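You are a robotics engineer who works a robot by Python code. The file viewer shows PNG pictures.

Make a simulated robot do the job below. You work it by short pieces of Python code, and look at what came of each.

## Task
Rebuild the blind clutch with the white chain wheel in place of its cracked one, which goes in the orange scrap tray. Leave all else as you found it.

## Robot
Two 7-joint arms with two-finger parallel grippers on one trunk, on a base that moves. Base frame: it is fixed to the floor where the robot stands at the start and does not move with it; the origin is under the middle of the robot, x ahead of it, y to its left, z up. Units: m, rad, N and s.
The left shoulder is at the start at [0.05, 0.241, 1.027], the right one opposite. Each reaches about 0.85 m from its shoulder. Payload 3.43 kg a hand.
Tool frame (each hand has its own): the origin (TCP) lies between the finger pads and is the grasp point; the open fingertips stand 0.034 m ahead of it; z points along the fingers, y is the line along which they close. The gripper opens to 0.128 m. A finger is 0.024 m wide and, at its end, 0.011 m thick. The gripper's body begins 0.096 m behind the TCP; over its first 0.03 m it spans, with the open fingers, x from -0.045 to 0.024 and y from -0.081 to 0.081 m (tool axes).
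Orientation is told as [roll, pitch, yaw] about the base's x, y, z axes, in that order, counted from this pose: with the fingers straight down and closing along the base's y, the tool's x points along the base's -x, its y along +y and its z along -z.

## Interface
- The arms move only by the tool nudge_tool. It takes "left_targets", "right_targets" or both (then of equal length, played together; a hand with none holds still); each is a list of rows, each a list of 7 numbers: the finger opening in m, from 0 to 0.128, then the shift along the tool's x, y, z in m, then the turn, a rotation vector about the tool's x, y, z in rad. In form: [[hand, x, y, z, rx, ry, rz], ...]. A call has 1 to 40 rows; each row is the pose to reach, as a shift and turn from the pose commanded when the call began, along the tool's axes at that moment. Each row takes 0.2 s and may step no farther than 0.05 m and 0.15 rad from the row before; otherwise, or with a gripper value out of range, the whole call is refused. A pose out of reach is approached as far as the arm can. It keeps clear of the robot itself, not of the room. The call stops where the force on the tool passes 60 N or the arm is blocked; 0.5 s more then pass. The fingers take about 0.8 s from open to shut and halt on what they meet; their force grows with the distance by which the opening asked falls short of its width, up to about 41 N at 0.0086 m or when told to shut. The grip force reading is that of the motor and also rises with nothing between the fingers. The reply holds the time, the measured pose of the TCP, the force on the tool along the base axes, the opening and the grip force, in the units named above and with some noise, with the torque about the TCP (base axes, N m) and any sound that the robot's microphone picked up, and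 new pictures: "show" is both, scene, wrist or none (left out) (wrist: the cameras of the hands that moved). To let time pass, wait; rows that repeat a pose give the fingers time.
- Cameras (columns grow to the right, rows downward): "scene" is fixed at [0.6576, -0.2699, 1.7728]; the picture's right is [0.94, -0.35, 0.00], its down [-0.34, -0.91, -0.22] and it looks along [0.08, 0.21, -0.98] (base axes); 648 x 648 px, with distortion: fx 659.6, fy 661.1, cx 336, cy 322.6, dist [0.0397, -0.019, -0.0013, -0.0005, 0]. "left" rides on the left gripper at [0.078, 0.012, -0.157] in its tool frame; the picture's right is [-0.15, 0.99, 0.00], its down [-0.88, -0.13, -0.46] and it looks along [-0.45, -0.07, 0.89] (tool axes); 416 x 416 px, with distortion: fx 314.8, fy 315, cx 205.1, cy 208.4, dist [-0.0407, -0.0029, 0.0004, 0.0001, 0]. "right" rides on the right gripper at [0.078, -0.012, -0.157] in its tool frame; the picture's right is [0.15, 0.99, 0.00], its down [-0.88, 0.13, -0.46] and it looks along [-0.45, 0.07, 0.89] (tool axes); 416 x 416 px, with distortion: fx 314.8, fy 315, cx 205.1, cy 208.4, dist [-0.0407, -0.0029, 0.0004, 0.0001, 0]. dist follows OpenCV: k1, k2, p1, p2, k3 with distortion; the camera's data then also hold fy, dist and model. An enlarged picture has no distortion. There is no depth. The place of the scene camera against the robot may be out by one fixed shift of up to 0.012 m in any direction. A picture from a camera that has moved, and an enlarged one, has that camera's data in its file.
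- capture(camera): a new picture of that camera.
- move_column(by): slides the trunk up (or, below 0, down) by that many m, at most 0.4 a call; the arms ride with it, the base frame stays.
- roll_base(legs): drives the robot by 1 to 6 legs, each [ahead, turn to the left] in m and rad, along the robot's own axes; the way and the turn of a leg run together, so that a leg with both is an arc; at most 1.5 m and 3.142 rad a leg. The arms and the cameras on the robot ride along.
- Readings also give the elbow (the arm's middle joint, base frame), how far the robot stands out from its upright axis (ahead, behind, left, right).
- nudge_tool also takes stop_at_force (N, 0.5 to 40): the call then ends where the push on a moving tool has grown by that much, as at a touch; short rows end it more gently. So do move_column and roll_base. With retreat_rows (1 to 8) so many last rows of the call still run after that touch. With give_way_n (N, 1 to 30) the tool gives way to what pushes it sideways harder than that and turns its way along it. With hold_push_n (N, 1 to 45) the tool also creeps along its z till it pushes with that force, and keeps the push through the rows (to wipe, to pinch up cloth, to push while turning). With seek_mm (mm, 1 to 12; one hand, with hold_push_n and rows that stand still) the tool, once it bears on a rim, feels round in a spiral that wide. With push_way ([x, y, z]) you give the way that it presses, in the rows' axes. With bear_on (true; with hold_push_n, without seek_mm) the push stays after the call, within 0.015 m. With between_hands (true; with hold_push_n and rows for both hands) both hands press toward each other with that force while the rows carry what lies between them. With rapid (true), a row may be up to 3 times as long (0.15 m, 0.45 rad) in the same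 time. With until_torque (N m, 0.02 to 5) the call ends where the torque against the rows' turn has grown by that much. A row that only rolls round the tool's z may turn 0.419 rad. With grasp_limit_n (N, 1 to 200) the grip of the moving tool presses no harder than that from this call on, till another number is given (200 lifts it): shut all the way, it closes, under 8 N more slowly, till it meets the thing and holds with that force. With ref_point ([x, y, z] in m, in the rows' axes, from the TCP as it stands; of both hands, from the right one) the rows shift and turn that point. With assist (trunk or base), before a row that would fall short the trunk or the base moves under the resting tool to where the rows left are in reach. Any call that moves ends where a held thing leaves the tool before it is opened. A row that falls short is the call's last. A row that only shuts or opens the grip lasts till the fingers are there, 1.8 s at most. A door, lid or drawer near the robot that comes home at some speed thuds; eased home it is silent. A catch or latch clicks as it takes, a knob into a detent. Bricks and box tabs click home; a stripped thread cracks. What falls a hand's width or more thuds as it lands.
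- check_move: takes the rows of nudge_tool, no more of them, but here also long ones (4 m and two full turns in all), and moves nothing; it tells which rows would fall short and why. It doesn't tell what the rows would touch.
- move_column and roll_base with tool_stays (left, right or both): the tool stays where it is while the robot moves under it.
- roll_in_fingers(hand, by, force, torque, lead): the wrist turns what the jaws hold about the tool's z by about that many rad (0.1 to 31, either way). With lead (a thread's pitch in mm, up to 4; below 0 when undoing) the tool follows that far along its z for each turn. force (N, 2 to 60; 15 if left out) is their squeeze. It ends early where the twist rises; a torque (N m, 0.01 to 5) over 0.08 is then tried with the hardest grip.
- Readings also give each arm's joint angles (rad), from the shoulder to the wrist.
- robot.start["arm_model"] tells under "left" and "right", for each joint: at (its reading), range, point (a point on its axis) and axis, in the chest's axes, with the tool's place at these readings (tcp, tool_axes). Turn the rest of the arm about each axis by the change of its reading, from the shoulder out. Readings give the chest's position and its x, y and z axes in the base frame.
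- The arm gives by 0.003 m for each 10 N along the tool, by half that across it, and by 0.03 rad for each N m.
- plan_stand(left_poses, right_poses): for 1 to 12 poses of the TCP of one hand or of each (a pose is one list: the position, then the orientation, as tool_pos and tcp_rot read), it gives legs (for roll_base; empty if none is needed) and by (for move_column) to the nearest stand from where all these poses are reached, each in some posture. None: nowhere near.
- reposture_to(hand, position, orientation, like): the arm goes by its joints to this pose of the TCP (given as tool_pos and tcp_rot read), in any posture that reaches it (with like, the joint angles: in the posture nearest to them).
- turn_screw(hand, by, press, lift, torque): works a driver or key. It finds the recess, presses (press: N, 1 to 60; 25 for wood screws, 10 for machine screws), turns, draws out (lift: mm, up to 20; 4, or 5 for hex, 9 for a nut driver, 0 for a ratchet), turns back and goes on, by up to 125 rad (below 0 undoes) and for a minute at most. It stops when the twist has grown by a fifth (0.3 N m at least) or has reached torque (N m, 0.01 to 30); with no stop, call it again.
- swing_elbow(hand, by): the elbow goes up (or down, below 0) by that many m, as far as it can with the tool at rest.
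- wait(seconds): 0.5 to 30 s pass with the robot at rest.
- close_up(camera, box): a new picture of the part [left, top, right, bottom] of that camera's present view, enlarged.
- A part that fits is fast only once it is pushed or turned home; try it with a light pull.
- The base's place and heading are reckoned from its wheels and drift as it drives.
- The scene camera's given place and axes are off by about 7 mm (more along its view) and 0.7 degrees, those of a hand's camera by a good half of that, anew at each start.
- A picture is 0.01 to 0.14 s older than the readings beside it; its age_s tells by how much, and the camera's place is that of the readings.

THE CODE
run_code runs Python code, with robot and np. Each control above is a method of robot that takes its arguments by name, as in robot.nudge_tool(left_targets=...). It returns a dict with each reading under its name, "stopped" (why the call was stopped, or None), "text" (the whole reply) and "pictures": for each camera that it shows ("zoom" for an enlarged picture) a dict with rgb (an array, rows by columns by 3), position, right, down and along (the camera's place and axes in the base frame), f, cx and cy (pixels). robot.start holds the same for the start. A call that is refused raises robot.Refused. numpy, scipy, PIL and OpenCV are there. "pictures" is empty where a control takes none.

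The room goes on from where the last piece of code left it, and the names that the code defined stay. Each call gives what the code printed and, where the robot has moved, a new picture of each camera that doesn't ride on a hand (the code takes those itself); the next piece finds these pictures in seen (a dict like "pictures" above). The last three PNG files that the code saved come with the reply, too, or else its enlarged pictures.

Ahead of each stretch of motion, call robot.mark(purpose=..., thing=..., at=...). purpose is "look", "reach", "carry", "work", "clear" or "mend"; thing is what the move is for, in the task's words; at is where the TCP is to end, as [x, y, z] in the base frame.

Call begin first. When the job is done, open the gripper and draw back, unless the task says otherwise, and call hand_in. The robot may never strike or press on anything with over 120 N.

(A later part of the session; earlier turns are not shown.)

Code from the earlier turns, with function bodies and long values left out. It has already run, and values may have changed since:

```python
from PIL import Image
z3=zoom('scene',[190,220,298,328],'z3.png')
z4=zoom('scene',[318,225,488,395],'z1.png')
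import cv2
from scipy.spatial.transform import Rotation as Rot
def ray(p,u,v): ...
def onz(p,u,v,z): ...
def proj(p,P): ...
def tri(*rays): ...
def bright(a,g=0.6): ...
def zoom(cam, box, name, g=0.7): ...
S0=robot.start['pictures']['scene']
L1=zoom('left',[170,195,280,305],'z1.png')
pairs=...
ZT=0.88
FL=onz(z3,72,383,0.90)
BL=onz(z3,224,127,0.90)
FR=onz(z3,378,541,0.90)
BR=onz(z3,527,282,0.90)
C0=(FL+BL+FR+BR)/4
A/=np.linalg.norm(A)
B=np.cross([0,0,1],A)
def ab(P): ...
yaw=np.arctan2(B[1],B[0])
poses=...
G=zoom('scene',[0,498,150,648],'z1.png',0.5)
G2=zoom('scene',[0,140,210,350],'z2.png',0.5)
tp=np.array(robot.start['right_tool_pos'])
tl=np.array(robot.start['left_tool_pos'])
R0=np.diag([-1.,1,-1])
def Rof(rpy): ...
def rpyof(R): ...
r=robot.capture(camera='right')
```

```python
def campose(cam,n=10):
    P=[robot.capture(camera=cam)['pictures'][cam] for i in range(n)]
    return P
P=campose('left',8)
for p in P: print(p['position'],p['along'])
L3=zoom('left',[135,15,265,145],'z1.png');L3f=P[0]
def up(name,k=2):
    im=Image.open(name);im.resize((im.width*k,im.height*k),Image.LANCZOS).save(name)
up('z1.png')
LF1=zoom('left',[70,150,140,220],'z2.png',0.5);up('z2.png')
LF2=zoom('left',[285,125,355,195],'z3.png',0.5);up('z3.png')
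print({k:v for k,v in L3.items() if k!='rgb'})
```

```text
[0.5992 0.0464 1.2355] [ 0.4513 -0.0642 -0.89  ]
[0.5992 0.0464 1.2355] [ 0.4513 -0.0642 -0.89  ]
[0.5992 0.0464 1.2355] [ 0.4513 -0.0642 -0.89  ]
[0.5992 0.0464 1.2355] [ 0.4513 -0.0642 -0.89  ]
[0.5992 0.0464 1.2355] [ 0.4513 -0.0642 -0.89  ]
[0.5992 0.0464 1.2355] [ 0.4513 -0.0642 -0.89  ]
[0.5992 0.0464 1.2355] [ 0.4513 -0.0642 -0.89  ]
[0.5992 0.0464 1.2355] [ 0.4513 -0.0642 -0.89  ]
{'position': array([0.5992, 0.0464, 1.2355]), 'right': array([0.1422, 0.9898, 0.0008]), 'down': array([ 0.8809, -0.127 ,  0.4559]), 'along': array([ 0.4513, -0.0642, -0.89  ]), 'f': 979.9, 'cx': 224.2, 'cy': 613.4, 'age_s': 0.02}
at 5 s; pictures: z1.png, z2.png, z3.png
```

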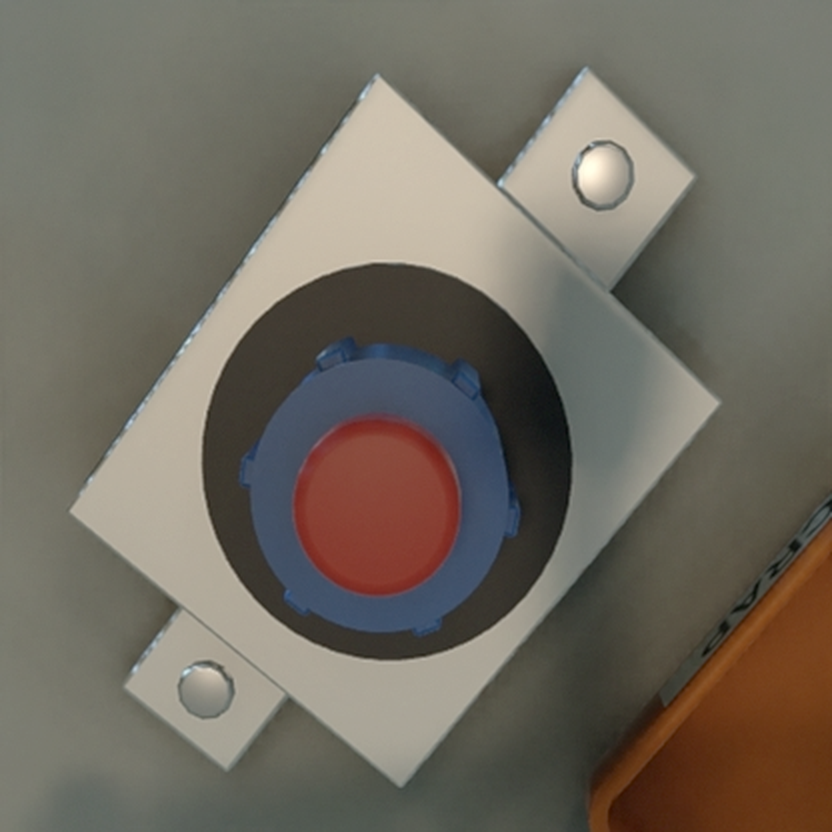

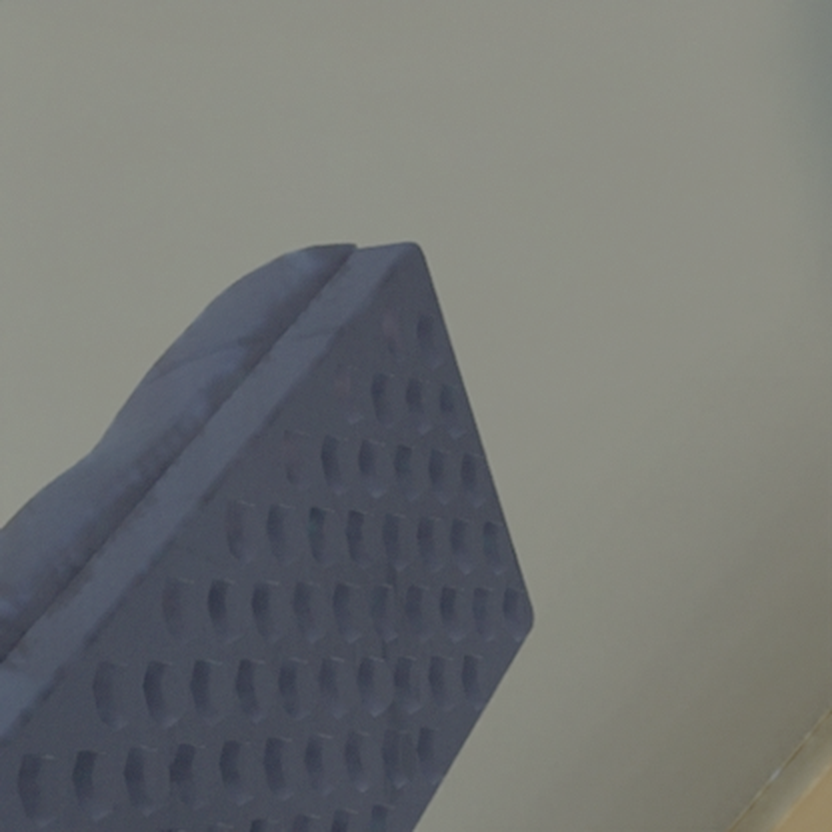

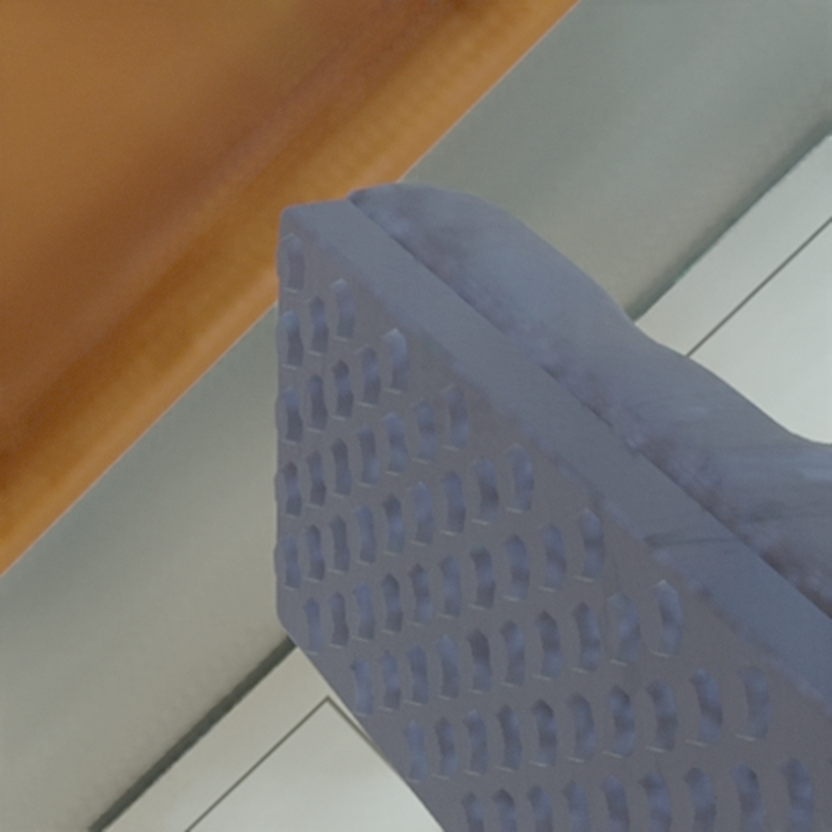

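```python
# nominal camera in tool frame
def nomcam(h):
    s=1 if h=='left' else -1
    right=np.array([-0.1455*s,0.98936,0]);along=np.array([-0.4497,-0.0662*s,0.8907]);along-=right*(along@right);along/=np.linalg.norm(along)
    down=np.cross(along,right)
    return dict(position=np.array([0.078,0.012*s,-0.157]),right=right,down=down,along=along)
print(nomcam('left'))
def intool(p,cam):
    q=dict(p);q.update(cam);return q
nl=nomcam('left')
for p,uv in [(LF1,(419,240)),(LF1,(536,623)),(LF2,(279,206)),(LF2,(277,620))]:
    print(onz(intool(p,nl),uv[0]/2-.25,uv[1]/2-.25,0.034))
h2=lambda u,v:(u/2-.25,v/2-.25)
p3={'boltL':(603,175),'FL':(379,74),'BL':(721,402),'FR':(69,512),'earFL':(588,67),'earBL':(696,177)}
for k in p3:
    print(k,tri(ray(L3,*h2(*p3[k])),ray(L1,*pairs[k][1])))
```

```text
{'position': array([ 0.078,  0.012, -0.157]), 'right': array([-0.1455,  0.9894,  0.    ]), 'down': array([-0.8812, -0.1296, -0.4546]), 'along': array([-0.4497, -0.0661,  0.8907])}
[ 0.0185 -0.0619  0.034 ]
[-0.0051 -0.062   0.034 ]
[0.018  0.0679 0.034 ]
[-0.0056  0.0678  0.034 ]
boltL (array([0.5959, 0.0705, 0.8837]), [np.float64(0.0013090118291584768), np.float64(0.0013090118291585301)])
FL (array([0.5782, 0.0379, 0.8994]), [np.float64(0.001263791081288264), np.float64(0.001263791081288256)])
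BL (array([0.6303, 0.0844, 0.8987]), [np.float64(0.0014818991272508204), np.float64(0.0014818991272508373)])
FR (array([ 0.6319, -0.0218,  0.898 ]), [np.float64(0.0012201974689688806), np.float64(0.0012201974689688459)])
earFL (array([0.5809, 0.0701, 0.882 ]), [np.float64(0.001091135249074091), np.float64(0.0010911352490740845)])
earBL (array([0.5983, 0.0853, 0.8828]), [np.float64(0.0011492080350781707), np.float64(0.0011492080350781499)])
at 5 s; pictures: none, as the robot has not moved
```

```python
print(robot.start['left_tcp_rot'],robot.start['left_tool_pos'])
RF1=zoom('right',[70,135,140,205],'z1.png',0.5);up('z1.png')
RF2=zoom('right',[280,165,350,235],'z2.png',0.5);up('z2.png')
L4=zoom('left',[100,170,220,290],'z3.png');up('z3.png')
```

```text
[0.001, -0.001, 0.002] [0.4658, 0.0344, 1.0784]
at 5 s; pictures: z1.png, z2.png, z3.png
```

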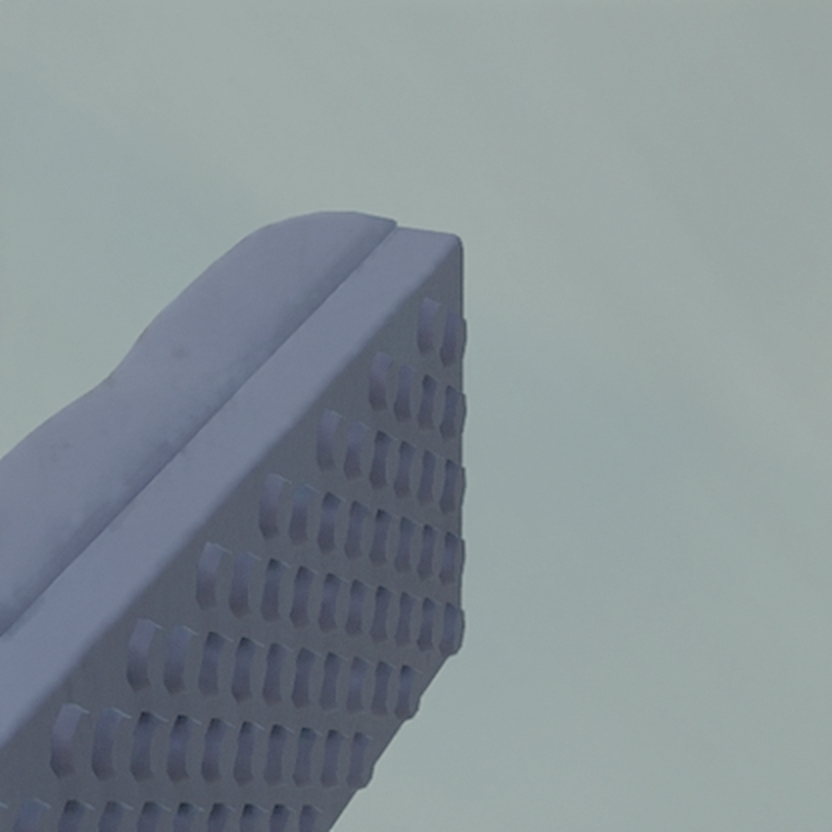

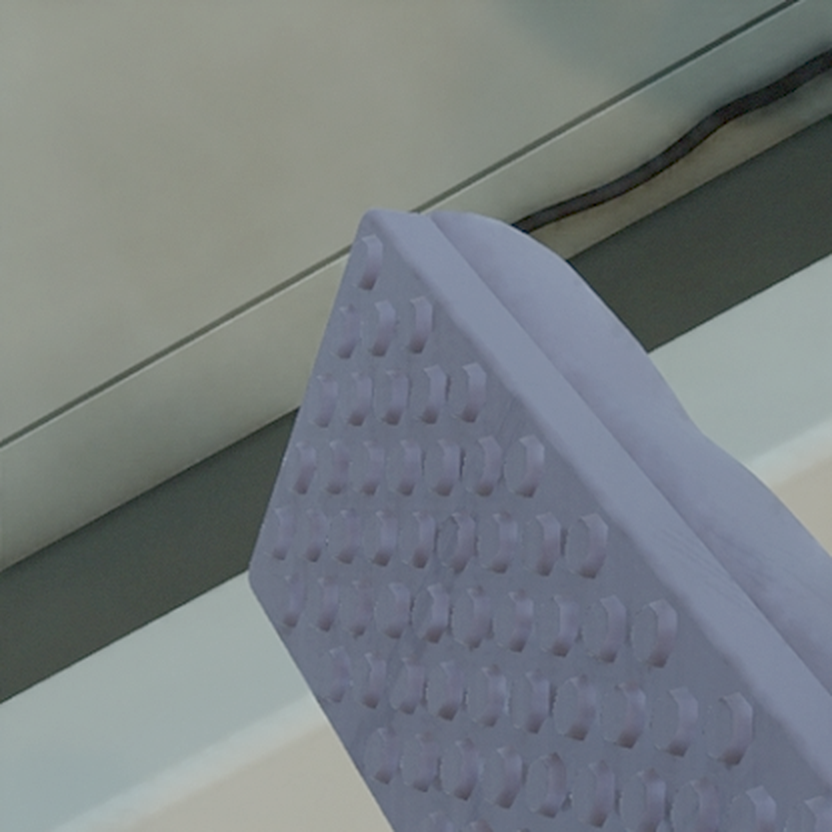

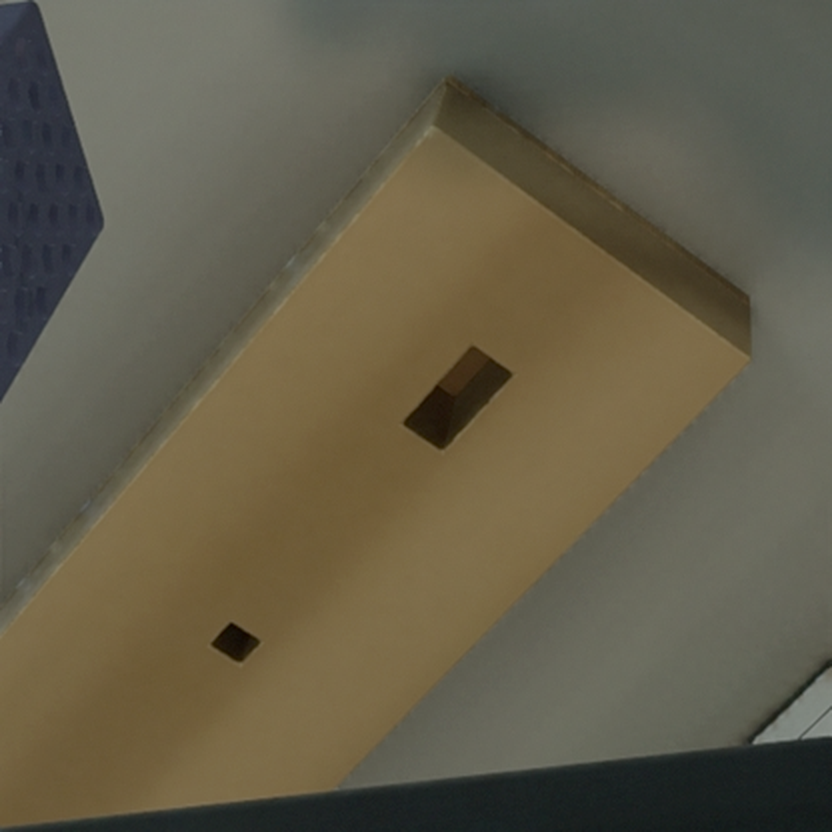

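```python
from scipy.optimize import least_squares
nr=nomcam('right')
for p,uv in [(RF1,(464,236)),(RF1,(462,640)),(RF2,(364,206)),(RF2,(246,578))]:
    print(onz(intool(p,nr),*h2(*uv),0.034))
def nrm(p,u,v):
    q=dict(p);q.update(position=np.zeros(3),right=np.array([1.,0,0]),down=np.array([0,1.,0]),along=np.array([0,0,1.]))
    d=ray(q,u,v)[1];return d[:2]/d[2]
# views: name -> (cam, tcp pos, rpy, pre-drive?)
views={'S':('scene',None,None,False),
 'L0':('left',np.array([0.4658,0.0344,1.0784]),np.array([0.001,-0.001,0.002]),True),
 'L1':('left',np.array([0.6764,0.0356,1.0767]),np.array([0.001,-0.001,0.004]),False)}
obs=[]
def add(view,name,p,uv,sig=1.0,half=False):
    if half: uv=h2(*uv)
    obs.append((view,name,nrm(p,*uv),np.hypot(sig/p['f'],0.0003)))
for k,(a,b) in pairs.items():
    add('S',k,z3,a,1.5);add('L0',k,L1,b);add('L1',k,L3,p3[k],half=True)
for k,a,b in [('BR',(527,282),(402,787)),('boltR',(505,453),(206,689)),('earFR',(521,516),(124,686)),('earBR',(567,431),(227,770))]:
    add('S',k,z3,a,1.5);add('L1',k,L3,b,half=True)
for k,a,b in [('rFL',(27,236),(434,126)),('rBL',(118,72),(750,357)),('hole',(345,291),(235.5,642)),('slot',(170,202),(458,398))]:
    add('S',k,z4,a,1.5);add('L1',k,L4,b,half=True)
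fobs=[]
def addf(h,p,uv,sx,sy,gap): fobs.append((h,nrm(p,*h2(*uv)),sx,sy,gap))
addf('left',LF1,(419,240),1,-1,.128);addf('left',LF1,(536,623),-1,-1,.128);addf('left',LF2,(279,206),1,1,.128);addf('left',LF2,(277,620),-1,1,.128)
addf('right',RF1,(464,236),1,-1,.128);addf('right',RF1,(462,640),-1,-1,.128);addf('right',RF2,(364,206),1,1,.128);addf('right',RF2,(246,578),-1,1,.128)
def M(c): 
    U,_,Vt=np.linalg.svd(np.stack([c['right'],c['down'],c['along']],1));return U@Vt
NOM={'left':(nl['position'],M(nl)),'right':(nr['position'],M(nr)),'scene':(np.array(S0['position']),M(S0))}
PTS={}
CAL={k:np.zeros(6) for k in NOM}
def mount(cam,e=None):
    e=CAL[cam] if e is None else e
    o,Rm=NOM[cam];return o+e[:3],Rm@Rot.from_rotvec(e[3:]).as_matrix()
def BA(verbose=True):
    names=sorted({o[1] for o in obs});vn=[v for v in views if v!='S']
    def unpack(x):
        cal={'left':x[0:6],'right':x[6:12],'scene':x[12:18]};odo=x[18:21];ff=x[21:24]
        vv={v:x[24+6*i:30+6*i] for i,v in enumerate(vn)};k=24+6*len(vn)
        return cal,odo,ff,vv,{n:x[k+3*i:k+3+3*i] for i,n in enumerate(names)}
    def res(x):
        cal,odo,ff,vv,pts=unpack(x);out=[]
        cams={}
        for v,(cam,t,rpy,pre) in views.items():
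            o,Rm=mount(cam,cal[cam])
            if t is not None:
                Rt=Rot.from_rotvec(vv[v][3:]).as_matrix()@Rof(rpy);o=t+vv[v][:3]+Rt@o;Rm=Rt@Rm
                if pre:
                    Rz=Rot.from_rotvec([0,0,odo[2]]).as_matrix();o=Rz@o+[odo[0],odo[1],0];Rm=Rz@Rm
            cams[v]=(o,Rm)
        for v,n,xy,s in obs:
            o,Rm=cams[v];q=Rm.T@(pts[n]-o);out+=list((q[:2]/q[2]-xy)/s)
        for h,xy,sx,sy,gap in fobs:
            o,Rm=mount(h,cal[h]);q=Rm.T@(np.array([sx*(0.012+ff[0]),sy*(gap/2+ff[1]),0.034+ff[2]])-o);out+=list((q[:2]/q[2]-xy)/0.001)
        for c in cal:
            out+=list(cal[c][:3]/(0.009 if c=='scene' else 0.003))+list(cal[c][3:]/(0.01 if c=='scene' else 0.005))
        out+=list(odo/[0.003,0.002,0.005])+list(ff/0.0005)
        for v in vn: out+=list(vv[v][:3]/0.0003)+list(vv[v][3:]/0.0007)
        hz=[pts[k][2] for k in ['FL','BL','FR','BR']];out+=list((np.array(hz)-np.mean(hz))/0.0001)
        hz=[pts[k][2] for k in ['rFL','rBL','hole','slot']];out+=list((np.array(hz)-np.mean(hz))/0.0002)
        return np.array(out)
    x0=np.concatenate([CAL['left'],CAL['right'],CAL['scene'],np.zeros(6+6*len(vn))]+[PTS.get(n,np.array([0.68,0,0.9])) for n in names])
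    s=least_squares(res,x0,x_scale=0.001)
    cal,odo,ff,vv,pts=unpack(s.x);CAL.update(cal);PTS.update(pts)
    sd=np.sqrt(np.diag(np.linalg.inv(s.jac.T@s.jac)));sp=unpack(sd)[4]
    if verbose:
        print('rms',np.sqrt(np.mean(s.fun**2)),'odo',odo,'ff',ff)
        for c in cal: print(c,cal[c])
        for n in names: print(n,pts[n],sp[n])
        for i,o in enumerate(obs):
            if np.abs(s.fun[2*i:2*i+2]).max()>2.2: print('big',o[0],o[1],s.fun[2*i:2*i+2])
    return odo,vv
ODO,VV=BA()
```

```text
[ 0.0105 -0.0633  0.034 ]
[-0.0134 -0.0633  0.034 ]
[0.0109 0.068  0.034 ]
[-0.0129  0.0681  0.034 ]
rms 0.4182613094770478 odo [-0.0011  0.      0.0018] ff [-0.0003  0.0006 -0.0001]
left [-0.0069 -0.0029  0.0008  0.0004 -0.0001 -0.0034]
right [-0.0001 -0.0019  0.003   0.0005 -0.0016  0.0027]
scene [ 0.0044  0.0056 -0.001   0.0052  0.0067 -0.004 ]
BL [0.6356 0.0834 0.8971] [0.0009 0.0008 0.0039]
BR [0.6894 0.024  0.8971] [0.0012 0.0007 0.0039]
FL [0.5838 0.0366 0.8971] [0.0008 0.0006 0.0039]
FR [ 0.6375 -0.0228  0.8971] [0.0009 0.0009 0.0039]
boltL [0.6013 0.0693 0.8818] [0.0008 0.0007 0.0041]
boltR [ 0.6714 -0.0085  0.881 ] [0.0011 0.0009 0.0042]
earBL [0.6036 0.0841 0.8803] [0.0009 0.0008 0.0041]
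earBR [ 0.6866 -0.0078  0.8787] [0.0012 0.0009 0.0042]
earFL [0.5862 0.0687 0.8794] [0.0009 0.0007 0.0041]
earFR [ 0.6697 -0.0233  0.8778] [0.0011 0.001  0.0042]
hole [ 0.8413 -0.0841  0.8975] [0.0027 0.0016 0.0039]
rBL [0.7933 0.0215 0.8975] [0.0022 0.0008 0.0039]
rFL [ 0.7415 -0.0253  0.8975] [0.0017 0.001  0.0039]
slot [ 0.7942 -0.0315  0.8976] [0.0022 0.0011 0.0039]
at 5 s; pictures: none, as the robot has not moved
```

```python
def calp(p,view):
    cam,t,rpy,pre=views[view] if isinstance(view,str) else view
    o,Rm=mount(cam)
    if t is not None:
        Rt=Rof(rpy);o=t+Rt@o;Rm=Rt@Rm
        if pre:
            Rz=Rot.from_rotvec([0,0,ODO[2]]).as_matrix();o=Rz@o+[ODO[0],ODO[1],0];Rm=Rz@Rm
    q=dict(p);q.update(position=o,right=Rm[:,0],down=Rm[:,1],along=Rm[:,2]);return q
def centre(): return np.mean([PTS[k] for k in ['FL','BL','FR','BR']],0)
C=centre();print(C)
zs=calp(z3,'S');l3=calp(L3,'L1');l1=calp(L1,'L0')
for n,uv,e,uv2 in [('red',(265,245),(210,245),(377,507)),('blue',(270,261),(188,261),(380,496)),('cover',(291,311),(164,311),(387,462))]:
    X,_=tri(ray(zs,*uv),(C,np.array([0,0,1.])));print(n,X,X[2]-C[2],2*np.linalg.norm(onz(zs,*e,X[2])-onz(zs,*uv,X[2])),tri(ray(zs,*uv),ray(l3,*h2(*uv2))))
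def overlay(p,circs,name,k=2,g=0.6):
    im=cv2.resize(bright(p['rgb'],g),None,fx=k,fy=k,interpolation=cv2.INTER_CUBIC)
    th=np.linspace(0,2*np.pi,73)
    for c,rad in circs:
        uv=proj(p,np.array(c)+rad*np.stack([np.cos(th),np.sin(th),0*th],1))
        for u,v in uv: cv2.circle(im,(int(round((u+.5)*k-.5)),int(round((v+.5)*k-.5))),1,(0,255,0),-1)
    Image.fromarray(im).save(name)
Z=np.array([0,0,1.])
circs=[(C+Z*h,d/2) for h,d in [(0,.056),(0.004,.056),(0.015,.056),(0.046,.035),(0.057,.023)]]
overlay(zs,circs,'z1.png',1.5);overlay(l1,circs,'z2.png',2.4);overlay(l3,circs,'z3.png')
```

```text
[0.6366 0.0303 0.8971]
red [0.637  0.0303 0.9596] 0.0624485430141809 0.02356203621726735 (array([0.637 , 0.0303, 0.9592]), [np.float64(0.000502688105838566), np.float64(0.0005026881058385144)])
blue [0.6368 0.0303 0.9491] 0.05198471234129598 0.03554662494356059 (array([0.6367, 0.0304, 0.9487]), [np.float64(0.0003450617643236102), np.float64(0.0003450617643234474)])
cover [0.6366 0.0303 0.9133] 0.01614233667106235 0.05728305320513937 (array([0.6361, 0.0305, 0.9124]), [np.float64(0.0005238494340513756), np.float64(0.0005238494340513966)])
at 5 s; pictures: z1.png, z2.png, z3.png
```

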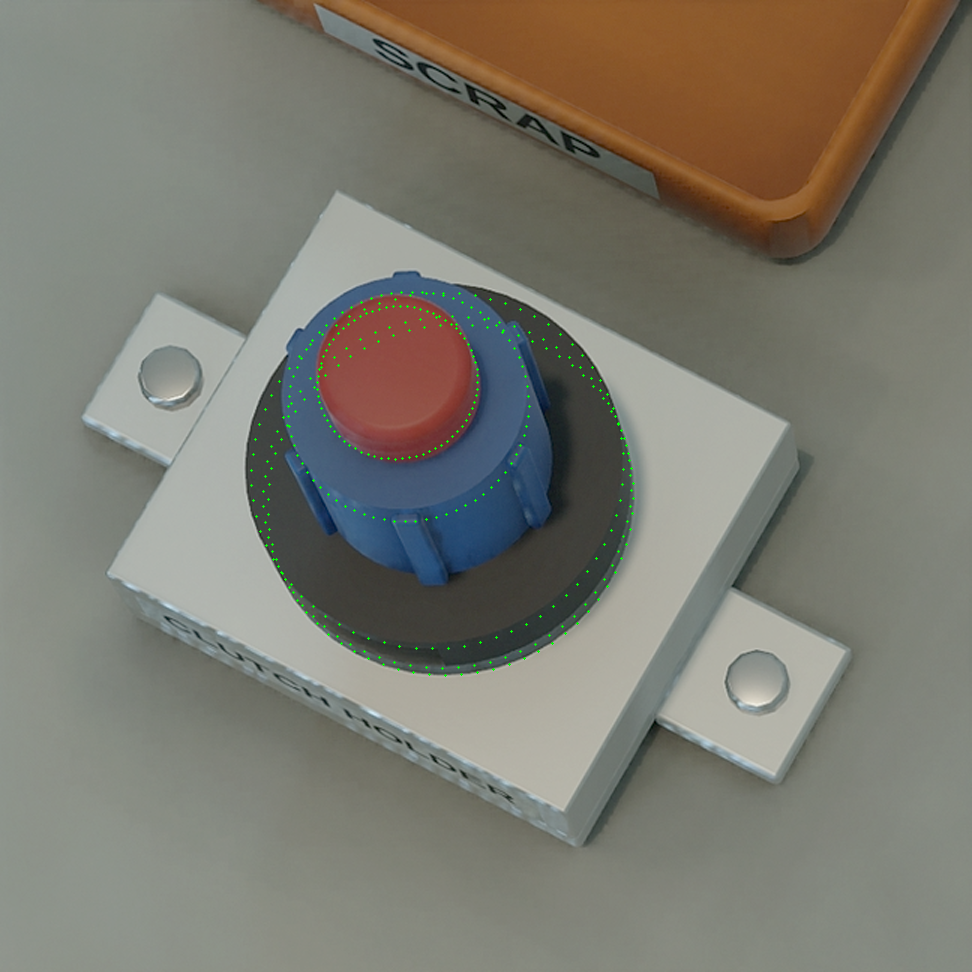

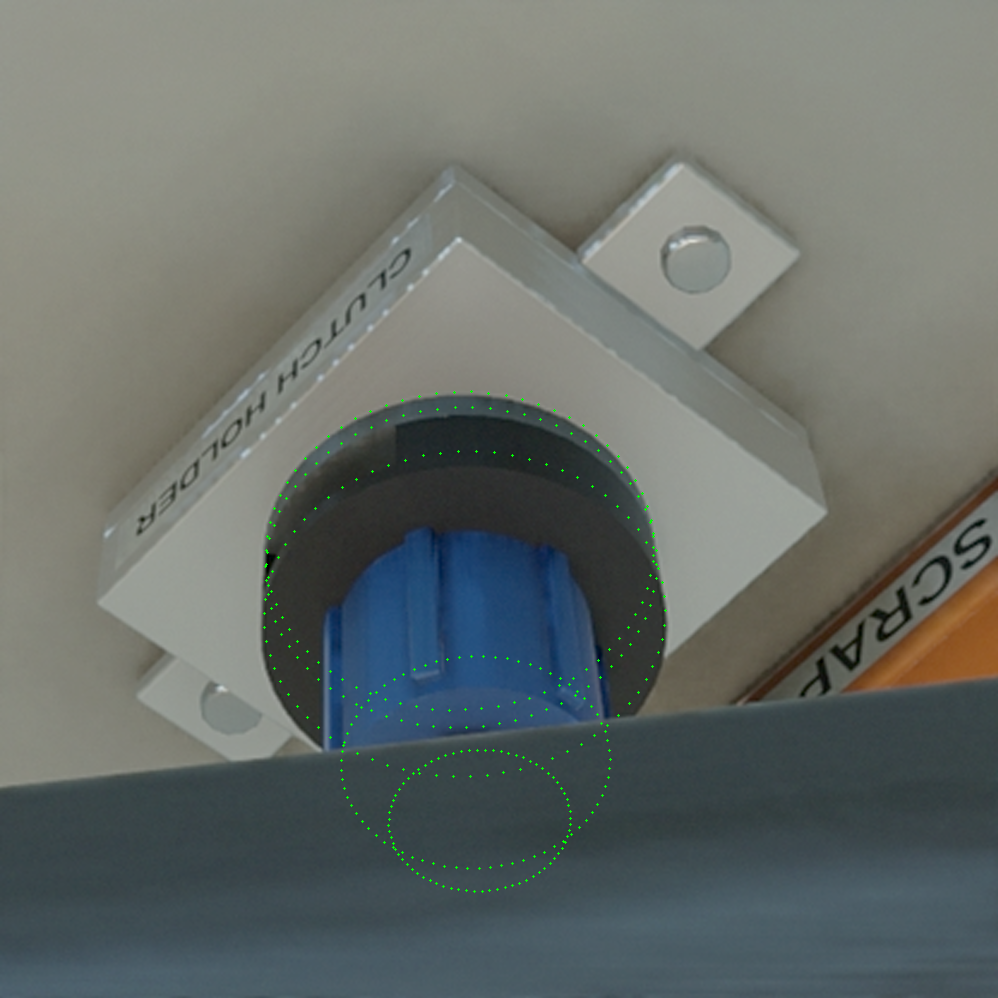

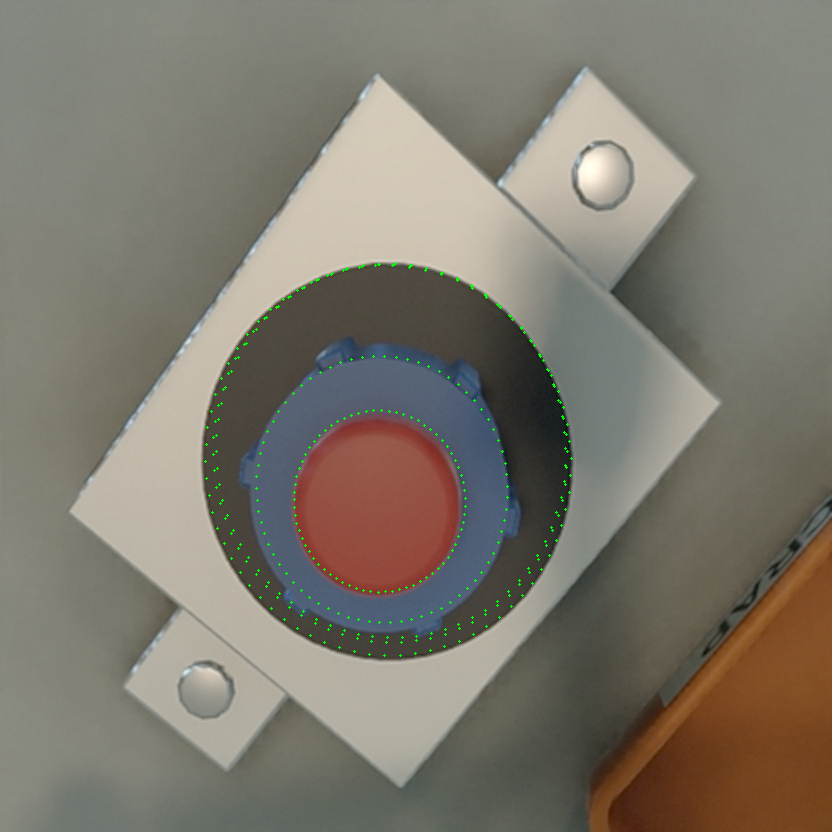

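```python
from scipy.spatial.transform import Slerp
from scipy.ndimage import gaussian_filter1d
last={'left_tool_pos':[0.6764,0.0356,1.0767],'left_tcp_rot':[0.001,-0.001,0.004],'right_tool_pos':[0.6089,-0.3154,1.0219],'right_tcp_rot':[0,0,0.002]}
GAP={'left':0.128,'right':0.128}
def pose(h): return np.array(last[h+'_tool_pos'],float),Rof(last[h+'_tcp_rot'])
def path(h,wps,step=0.035,rstep=0.12,n=None,smooth=0.0,start=None):
    """wps: list of (pos, rpy or None, gap or None) in base frame -> rows, eased at both ends"""
    p0,Rm0=pose(h) if start is None else start
    P=[p0];Rs=[Rm0];Gs=[GAP[h]]
    for p,rpy,g in wps:
        P.append(np.array(p,float));Rs.append(Rs[-1] if rpy is None else Rof(rpy));Gs.append(Gs[-1] if g is None else g)
    d=[max(np.linalg.norm(P[i+1]-P[i])/step,Rot.from_matrix(Rs[i].T@Rs[i+1]).magnitude()/rstep,abs(Gs[i+1]-Gs[i])/0.035,1e-3) for i in range(len(P)-1)]
    s=np.concatenate([[0],np.cumsum(d)]);T=s[-1]
    if n is None: n=int(np.ceil(T+1.2))
    w=np.ones(n)
    if n>=3: w[0]=w[-1]=0.5
    if n>=7: w[1]=w[-2]=0.9
    u=np.clip(np.cumsum(w)/w.sum()*T,0,T)
    P=np.array(P)
    def at(x):
        # corners rounded over +-smooth rows, ends kept
        hw=min(smooth,x,T-x);xs=x+np.linspace(-hw,hw,11)
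        return np.array([np.interp(xs,s,P[:,k]).mean() for k in range(3)])
    sl=Slerp(s,Rot.from_matrix(np.array(Rs)))
    rows=[]
    for x in u:
        rows.append([float(np.interp(x,s,Gs))]+list(map(float,Rm0.T@(at(x)-p0)))+list(map(float,Rot.from_matrix(Rm0.T@sl(x).as_matrix()).as_rotvec())))
    return rows
def brief(r,hs):
    for h in hs:
        print('t',r['t'],h,r[h+'_tool_pos'],r[h+'_tcp_rot'],'F',r[h+'_wrist_force'],'T',r[h+'_ft_torque'],'gap',r[h+'_finger_gap'],r[h+'_finger_force'],'elb',r[h+'_elbow'],'stop:',r['stopped'])
    known=set(robot.start.keys())
    for k in r:
        if k not in known: print('  ',k,':',r[k])
def nudge(h,rows,**kw):
    r=robot.nudge_tool(**{h+'_targets':rows},**kw);last.update(r);GAP[h]=rows[-1][0];brief(r,[h]);return r
def go(h,wps,step=0.035,rstep=0.12,n=None,smooth=0.0,**kw): return nudge(h,path(h,wps,step,rstep,n,smooth),**kw)
def nowview(h): return (h,np.array(last[h+'_tool_pos']),np.array(last[h+'_tcp_rot']),False) if h!='scene' else views['S']
BASEP={'scene':S0,'left':L3f,'right':L3f}
def look(cam,P,size,name,g=0.7,k=None):
    """enlarged picture round point P, 'size' m wide; returns calibrated picture"""
    v=nowview(cam);q=calp(BASEP[cam],v);uv=proj(q,P)[0];N=648 if cam=='scene' else 416
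    w=int(min(N,size/((np.array(P)-q['position'])@q['along'])*q['f']))
    l=int(np.clip(uv[0]-w/2,0,N-w));t=int(np.clip(uv[1]-w/2,0,N-w))
    p=zoom(cam,[l,t,l+w,t+w],name,g)
    if cam!='scene': up(name)
    return calp(p,v)
def full(cam,name=None,g=0.7):
    p=robot.capture(camera=cam)['pictures'][cam]
    Image.fromarray(bright(p['rgb'],g)).resize((832,832),Image.LANCZOS).save(name or cam+'.png');return calp(p,nowview(cam))
YL=-0.6
tgt=[C[0],C[1],1.012]
rows=path('left',[(tgt,[0,0,YL],0.042)])
print(robot.check_move(left_targets=rows)['text'])
robot.mark(purpose='reach',thing='red pin of the blind clutch',at=[float(C[0]),float(C[1]),0.987])
r=nudge('left',rows);print(r['text'])
views['L2']=nowview('left')
full('left');L5=look('left',C+Z*0.01,0.15,'z1.png')
```

```text
every row is in reach
t 6.8 left [0.6376, 0.0293, 1.0122] [0.001, -0.001, -0.601] F [-0.8, 0.5, 0.0] T [-0.02, -0.01, 0.0] gap 0.0414 0.0 elb [0.5613, 0.3216, 1.2274] stop: None
   left joints allow a turn about the tool's z of : [3.665, -2.269]
t: 6.8
left_tool_pos: [0.6376, 0.0293, 1.0122]
left_tcp_rot: [0.001, -0.001, -0.601]
left_wrist_force: [-0.8, 0.5, 0.0]
left_ft_torque: [-0.02, -0.01, 0.0]
left_finger_gap: 0.0414
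left_finger_force: 0.0
left_joint angles: [1.672, 0.314, -1.52, 1.686, 1.677, -1.641, 0.775]
left_elbow: [0.5613, 0.3216, 1.2274]
right_tool_pos: [0.6091, -0.3154, 1.0221]
right_tcp_rot: [0.0, 0.0, 0.002]
right_wrist_force: [-0.3, 0.4, 0.2]
right_ft_torque: [-0.01, -0.03, -0.02]
right_finger_gap: 0.128
right_finger_force: 0.0
right_joint angles: [1.874, 1.19, -1.712, 2.009, -1.408, 1.651, -2.323]
right_elbow: [0.3908, -0.5223, 1.2331]
left joints allow a turn about the tool's z of: [3.665, -2.269]
trunk travel left (down, up): [-0.366, 0.035]
robot x, y, heading: [0.2112, 0.0011, 0.008]
stands out: [0.483, 0.28, 0.372, 0.586]
chest position: [0.2105, 0.0008, 1.1938]
chest axes: [[1.0, 0.0028, 0.0], [-0.0028, 1.0, 0.0], [0.0, 0.0, 1.0]]
at 7 s; pictures: scene, left.png, z1.png
```

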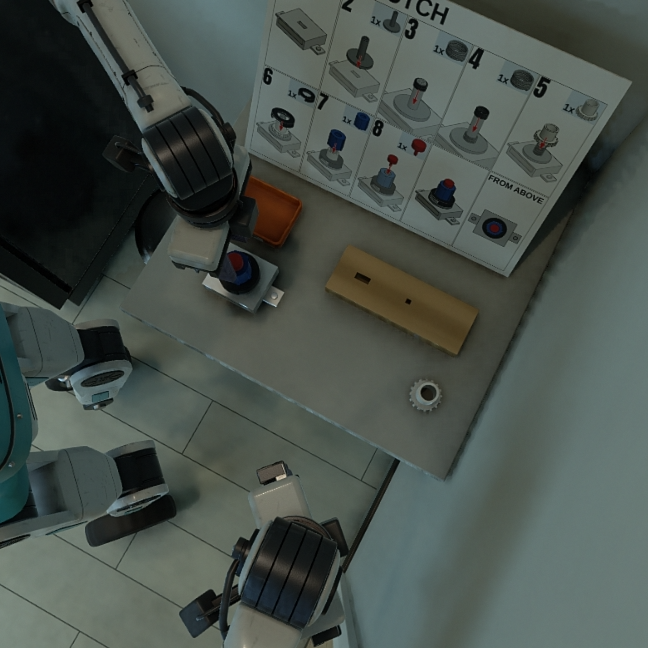

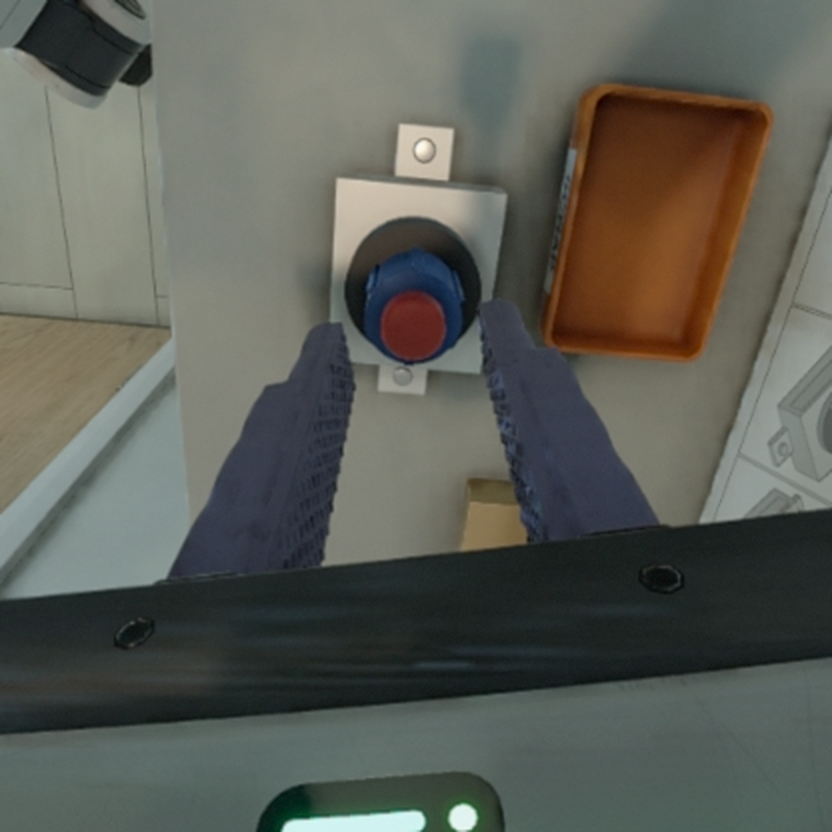

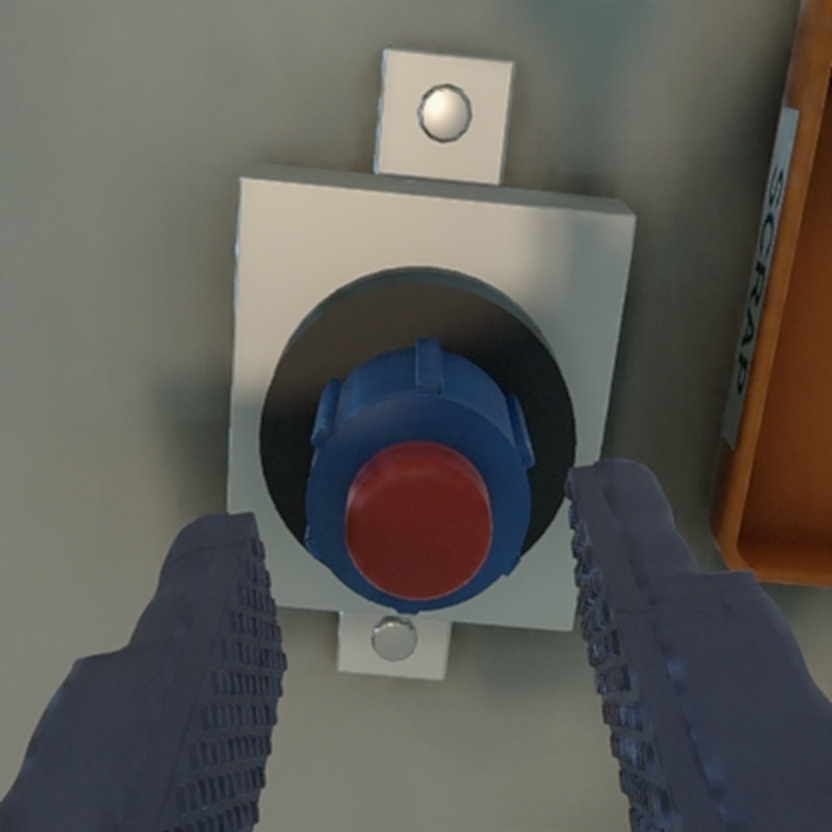

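```python
for k,uv in dict(FL=(241,177),BL=(636,215),BR=(572,631),boltL=(444.5,113),boltR=(394,638),earFL=(385,49),earBL=(515,62),earFR=(337,672),earBR=(445,680)).items():
    add('L2',k,L5,uv,half=True)
addf('left',L5,(254,511),1,-1,.0414);addf('left',L5,(568,467),1,1,.0414)
ODO,VV=BA();print(VV)
C=centre();print(C)
circs=[(C+Z*h,d/2) for h,d in [(0,.056),(0.005,.056),(0.018,.056),(0.053,.0345),(0.054,.022),(0.064,.022)]]
overlay(calp(z3,'S'),circs,'z1.png',1.5);overlay(calp(L1,'L0'),circs,'z2.png',2.4);overlay(calp(L5,'L2'),circs,'z3.png',2.4)
```

```text
rms 0.4491449191276087 odo [0.0025 0.0002 0.0013] ff [-0.0002  0.0009 -0.0001]
left [-0.0064 -0.0022  0.0001 -0.0011 -0.0027 -0.0041]
right [ 0.0003 -0.0019  0.0022  0.0004 -0.0016  0.0027]
scene [ 0.0031  0.0102 -0.008   0.005   0.0073 -0.0034]
BL [0.6352 0.0822 0.9036] [0.0005 0.0004 0.0025]
BR [0.6881 0.0238 0.9036] [0.0008 0.0006 0.0025]
FL [0.5843 0.0362 0.9036] [0.0005 0.0005 0.0025]
FR [ 0.637  -0.0223  0.9036] [0.0006 0.0008 0.0025]
boltL [0.6014 0.0683 0.8885] [0.0005 0.0004 0.0027]
boltR [ 0.6704 -0.0082  0.8874] [0.0007 0.0008 0.0026]
earBL [0.6038 0.0828 0.8871] [0.0005 0.0004 0.0027]
earBR [ 0.6855 -0.0076  0.8853] [0.0008 0.0008 0.0026]
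earFL [0.5867 0.0676 0.8863] [0.0005 0.0004 0.0027]
earFR [ 0.6686 -0.023   0.8852] [0.0007 0.0009 0.0026]
hole [ 0.8377 -0.0828  0.904 ] [0.0019 0.0014 0.0026]
rBL [0.7904 0.0212 0.9039] [0.0015 0.0007 0.0026]
rFL [ 0.7393 -0.0248  0.904 ] [0.0012 0.0009 0.0026]
slot [ 0.7913 -0.0309  0.904 ] [0.0015 0.001  0.0026]
{'L0': array([ 0.    ,  0.    , -0.0001,  0.    ,  0.    ,  0.    ]), 'L1': array([ 0.0002, -0.0002,  0.0001, -0.0002, -0.0001, -0.    ]), 'L2': array([-0.0002,  0.0002, -0.    ,  0.0001,  0.0001,  0.    ])}
[0.6361 0.03   0.9036]
at 7 s; pictures: z1.png, z2.png, z3.png
```

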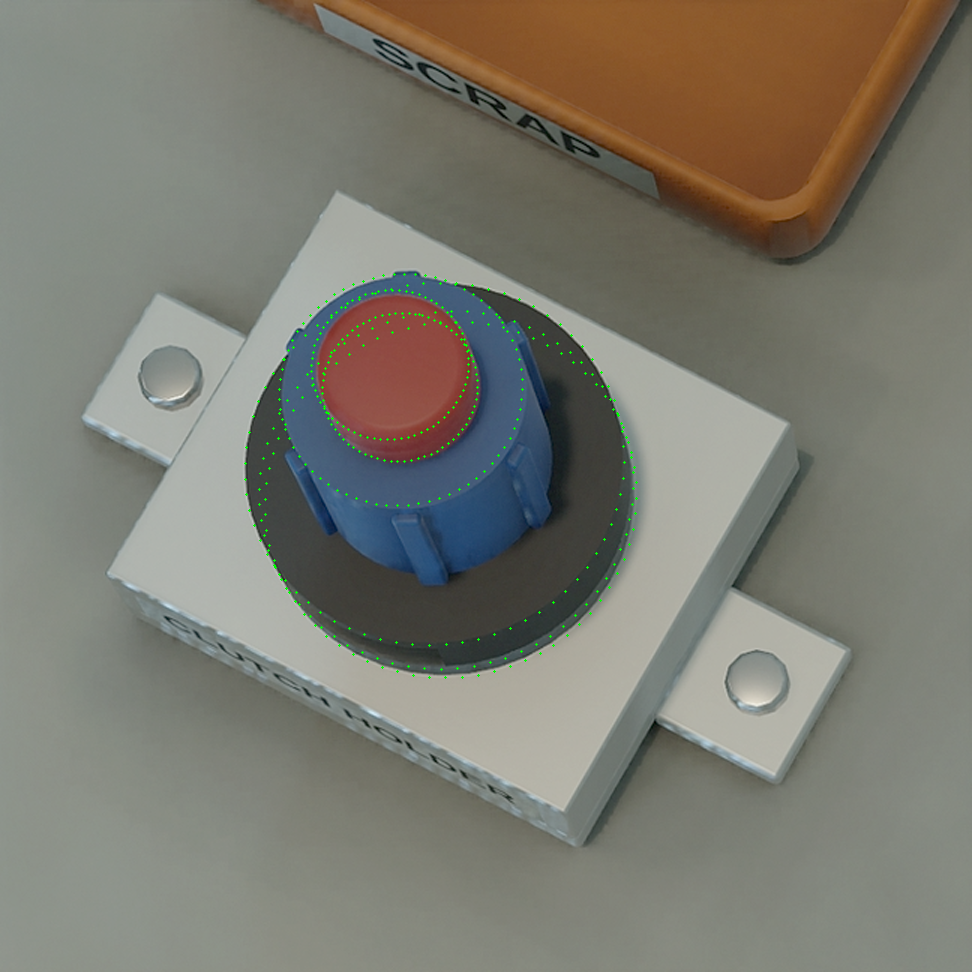

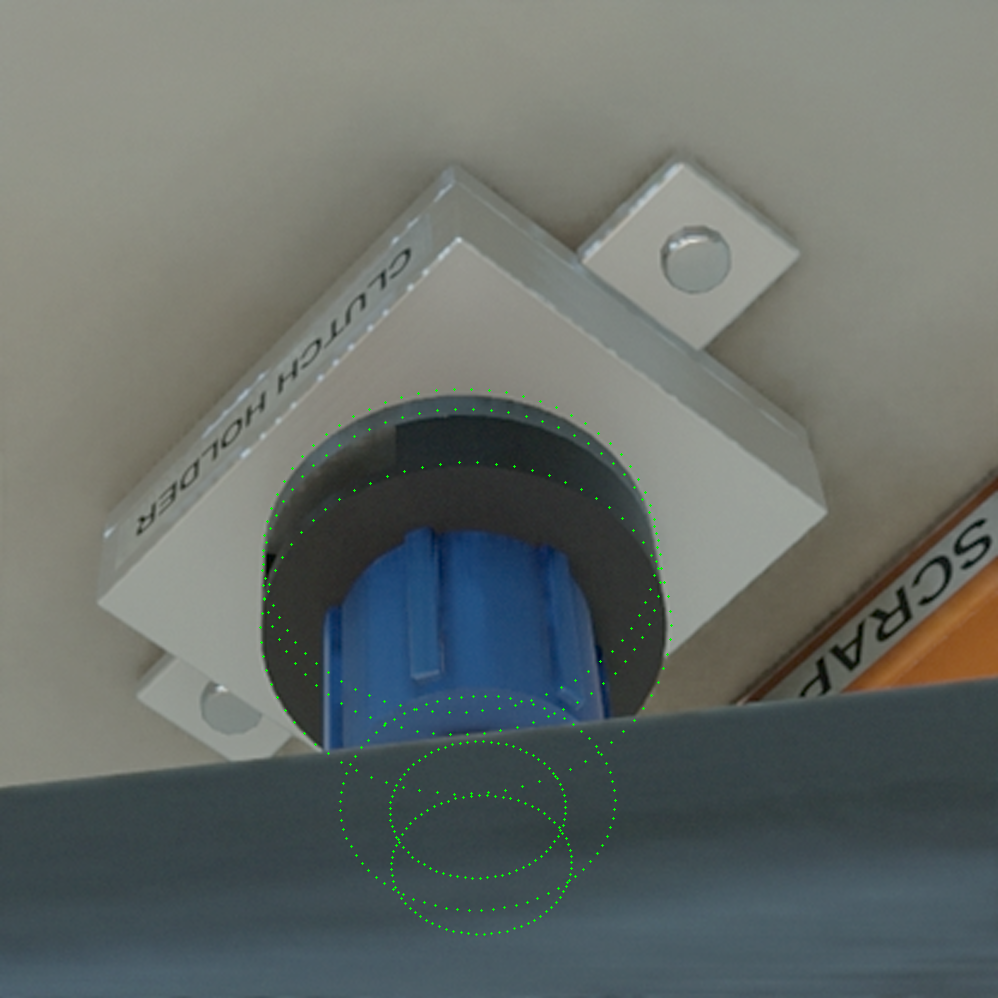

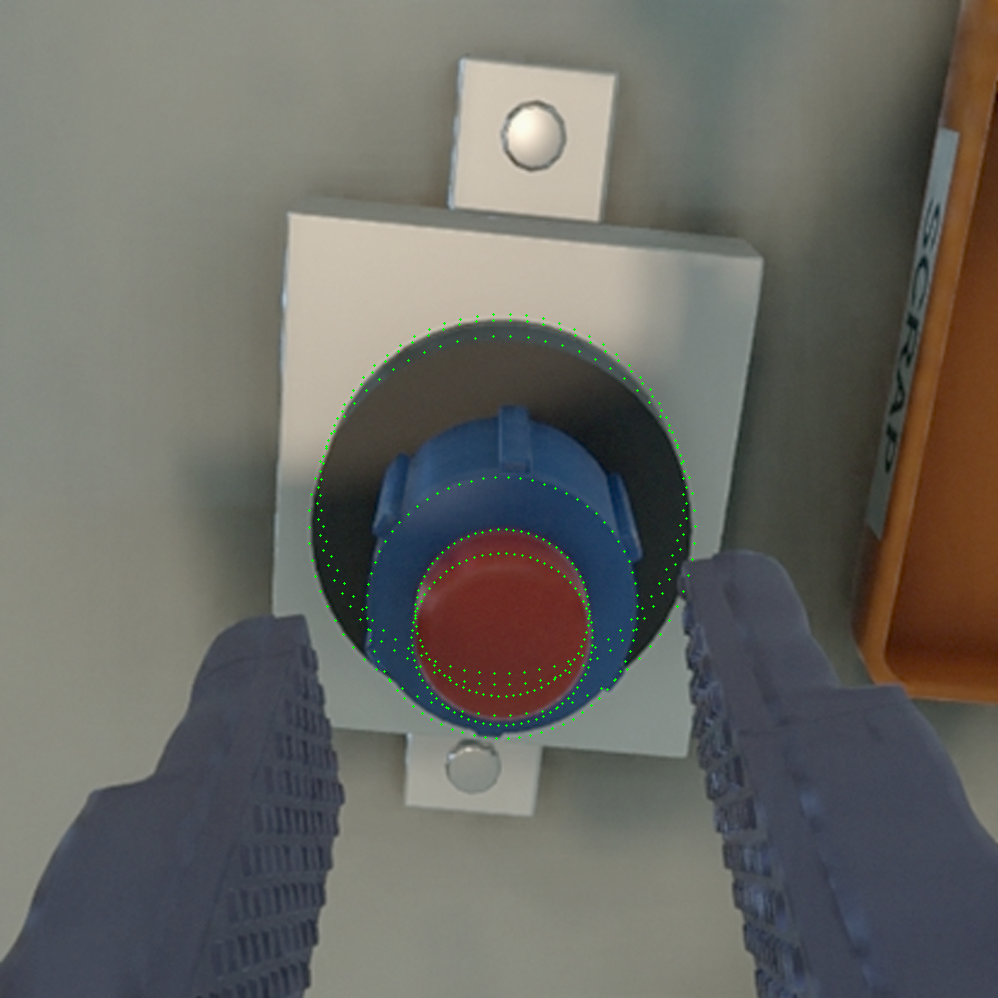

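```python
def rows_to(h,plist):
    """explicit rows: (pos, rpy or None, gap)"""
    p0,Rm0=pose(h);out=[]
    for p,rpy,g in plist:
        rv=np.zeros(3) if rpy is None else Rot.from_matrix(Rm0.T@Rof(rpy)).as_rotvec()
        out.append([float(g)]+list(map(float,Rm0.T@(np.array(p,float)-p0)))+list(map(float,rv)))
    return out
xy=[0.6364,0.0300]
zsq=[1.008,1.003,0.999,0.996,0.9935]+list(np.arange(0.992,0.9805,-0.0012))
r=nudge('left',rows_to('left',[(xy+[z],[0,0,YL],0.029) for z in zsq]),stop_at_force=2.5)
print(r['text'])
views['L3']=nowview('left')
L6=look('left',C+Z*0.02,0.14,'z1.png')
```

```text
t 10.0 left [0.6358, 0.0304, 0.9865] [0.001, -0.001, -0.601] F [-0.1, 0.1, 0.0] T [0.03, 0.01, 0.01] gap 0.0288 0.1 elb [0.5593, 0.3228, 1.2143] stop: stopped in row 13 (left hand): the force on the tool changed by as much as was asked; the commanded pose now lies on the row's line, as far along as the tool got
   left joints allow a turn about the tool's z of : [3.665, -2.269]
   stopped in row 13 (left hand) : the force on the tool changed by as much as was asked; the commanded pose now lies on the row's line, as far along as the tool got
t: 10.0
left_tool_pos: [0.6358, 0.0304, 0.9865]
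left_tcp_rot: [0.001, -0.001, -0.601]
left_wrist_force: [-0.1, 0.1, 0.0]
left_ft_torque: [0.03, 0.01, 0.01]
left_finger_gap: 0.0288
left_finger_force: 0.1
left_joint angles: [1.646, 0.319, -1.569, 1.703, 1.646, -1.587, 0.782]
left_elbow: [0.5593, 0.3228, 1.2143]
right_tool_pos: [0.6091, -0.3154, 1.0221]
right_tcp_rot: [0.0, 0.0, 0.002]
right_wrist_force: [0.8, -0.1, -0.1]
right_ft_torque: [-0.01, 0.03, 0.01]
right_finger_gap: 0.128
right_finger_force: 0.0
right_joint angles: [1.874, 1.19, -1.71, 2.009, -1.408, 1.653, -2.323]
right_elbow: [0.3928, -0.5243, 1.2316]
left joints allow a turn about the tool's z of: [3.665, -2.269]
trunk travel left (down, up): [-0.365, 0.036]
robot x, y, heading: [0.2112, 0.0011, 0.008]
stands out: [0.481, 0.28, 0.371, 0.586]
chest position: [0.2105, 0.0008, 1.1933]
chest axes: [[1.0, 0.0028, 0.0], [-0.0028, 1.0, 0.0], [0.0, 0.0, 1.0]]
stopped in row 13 (left hand): the force on the tool changed by as much as was asked; the commanded pose now lies on the row's line, as far along as the tool got
at 10 s; pictures: scene, z1.png
```

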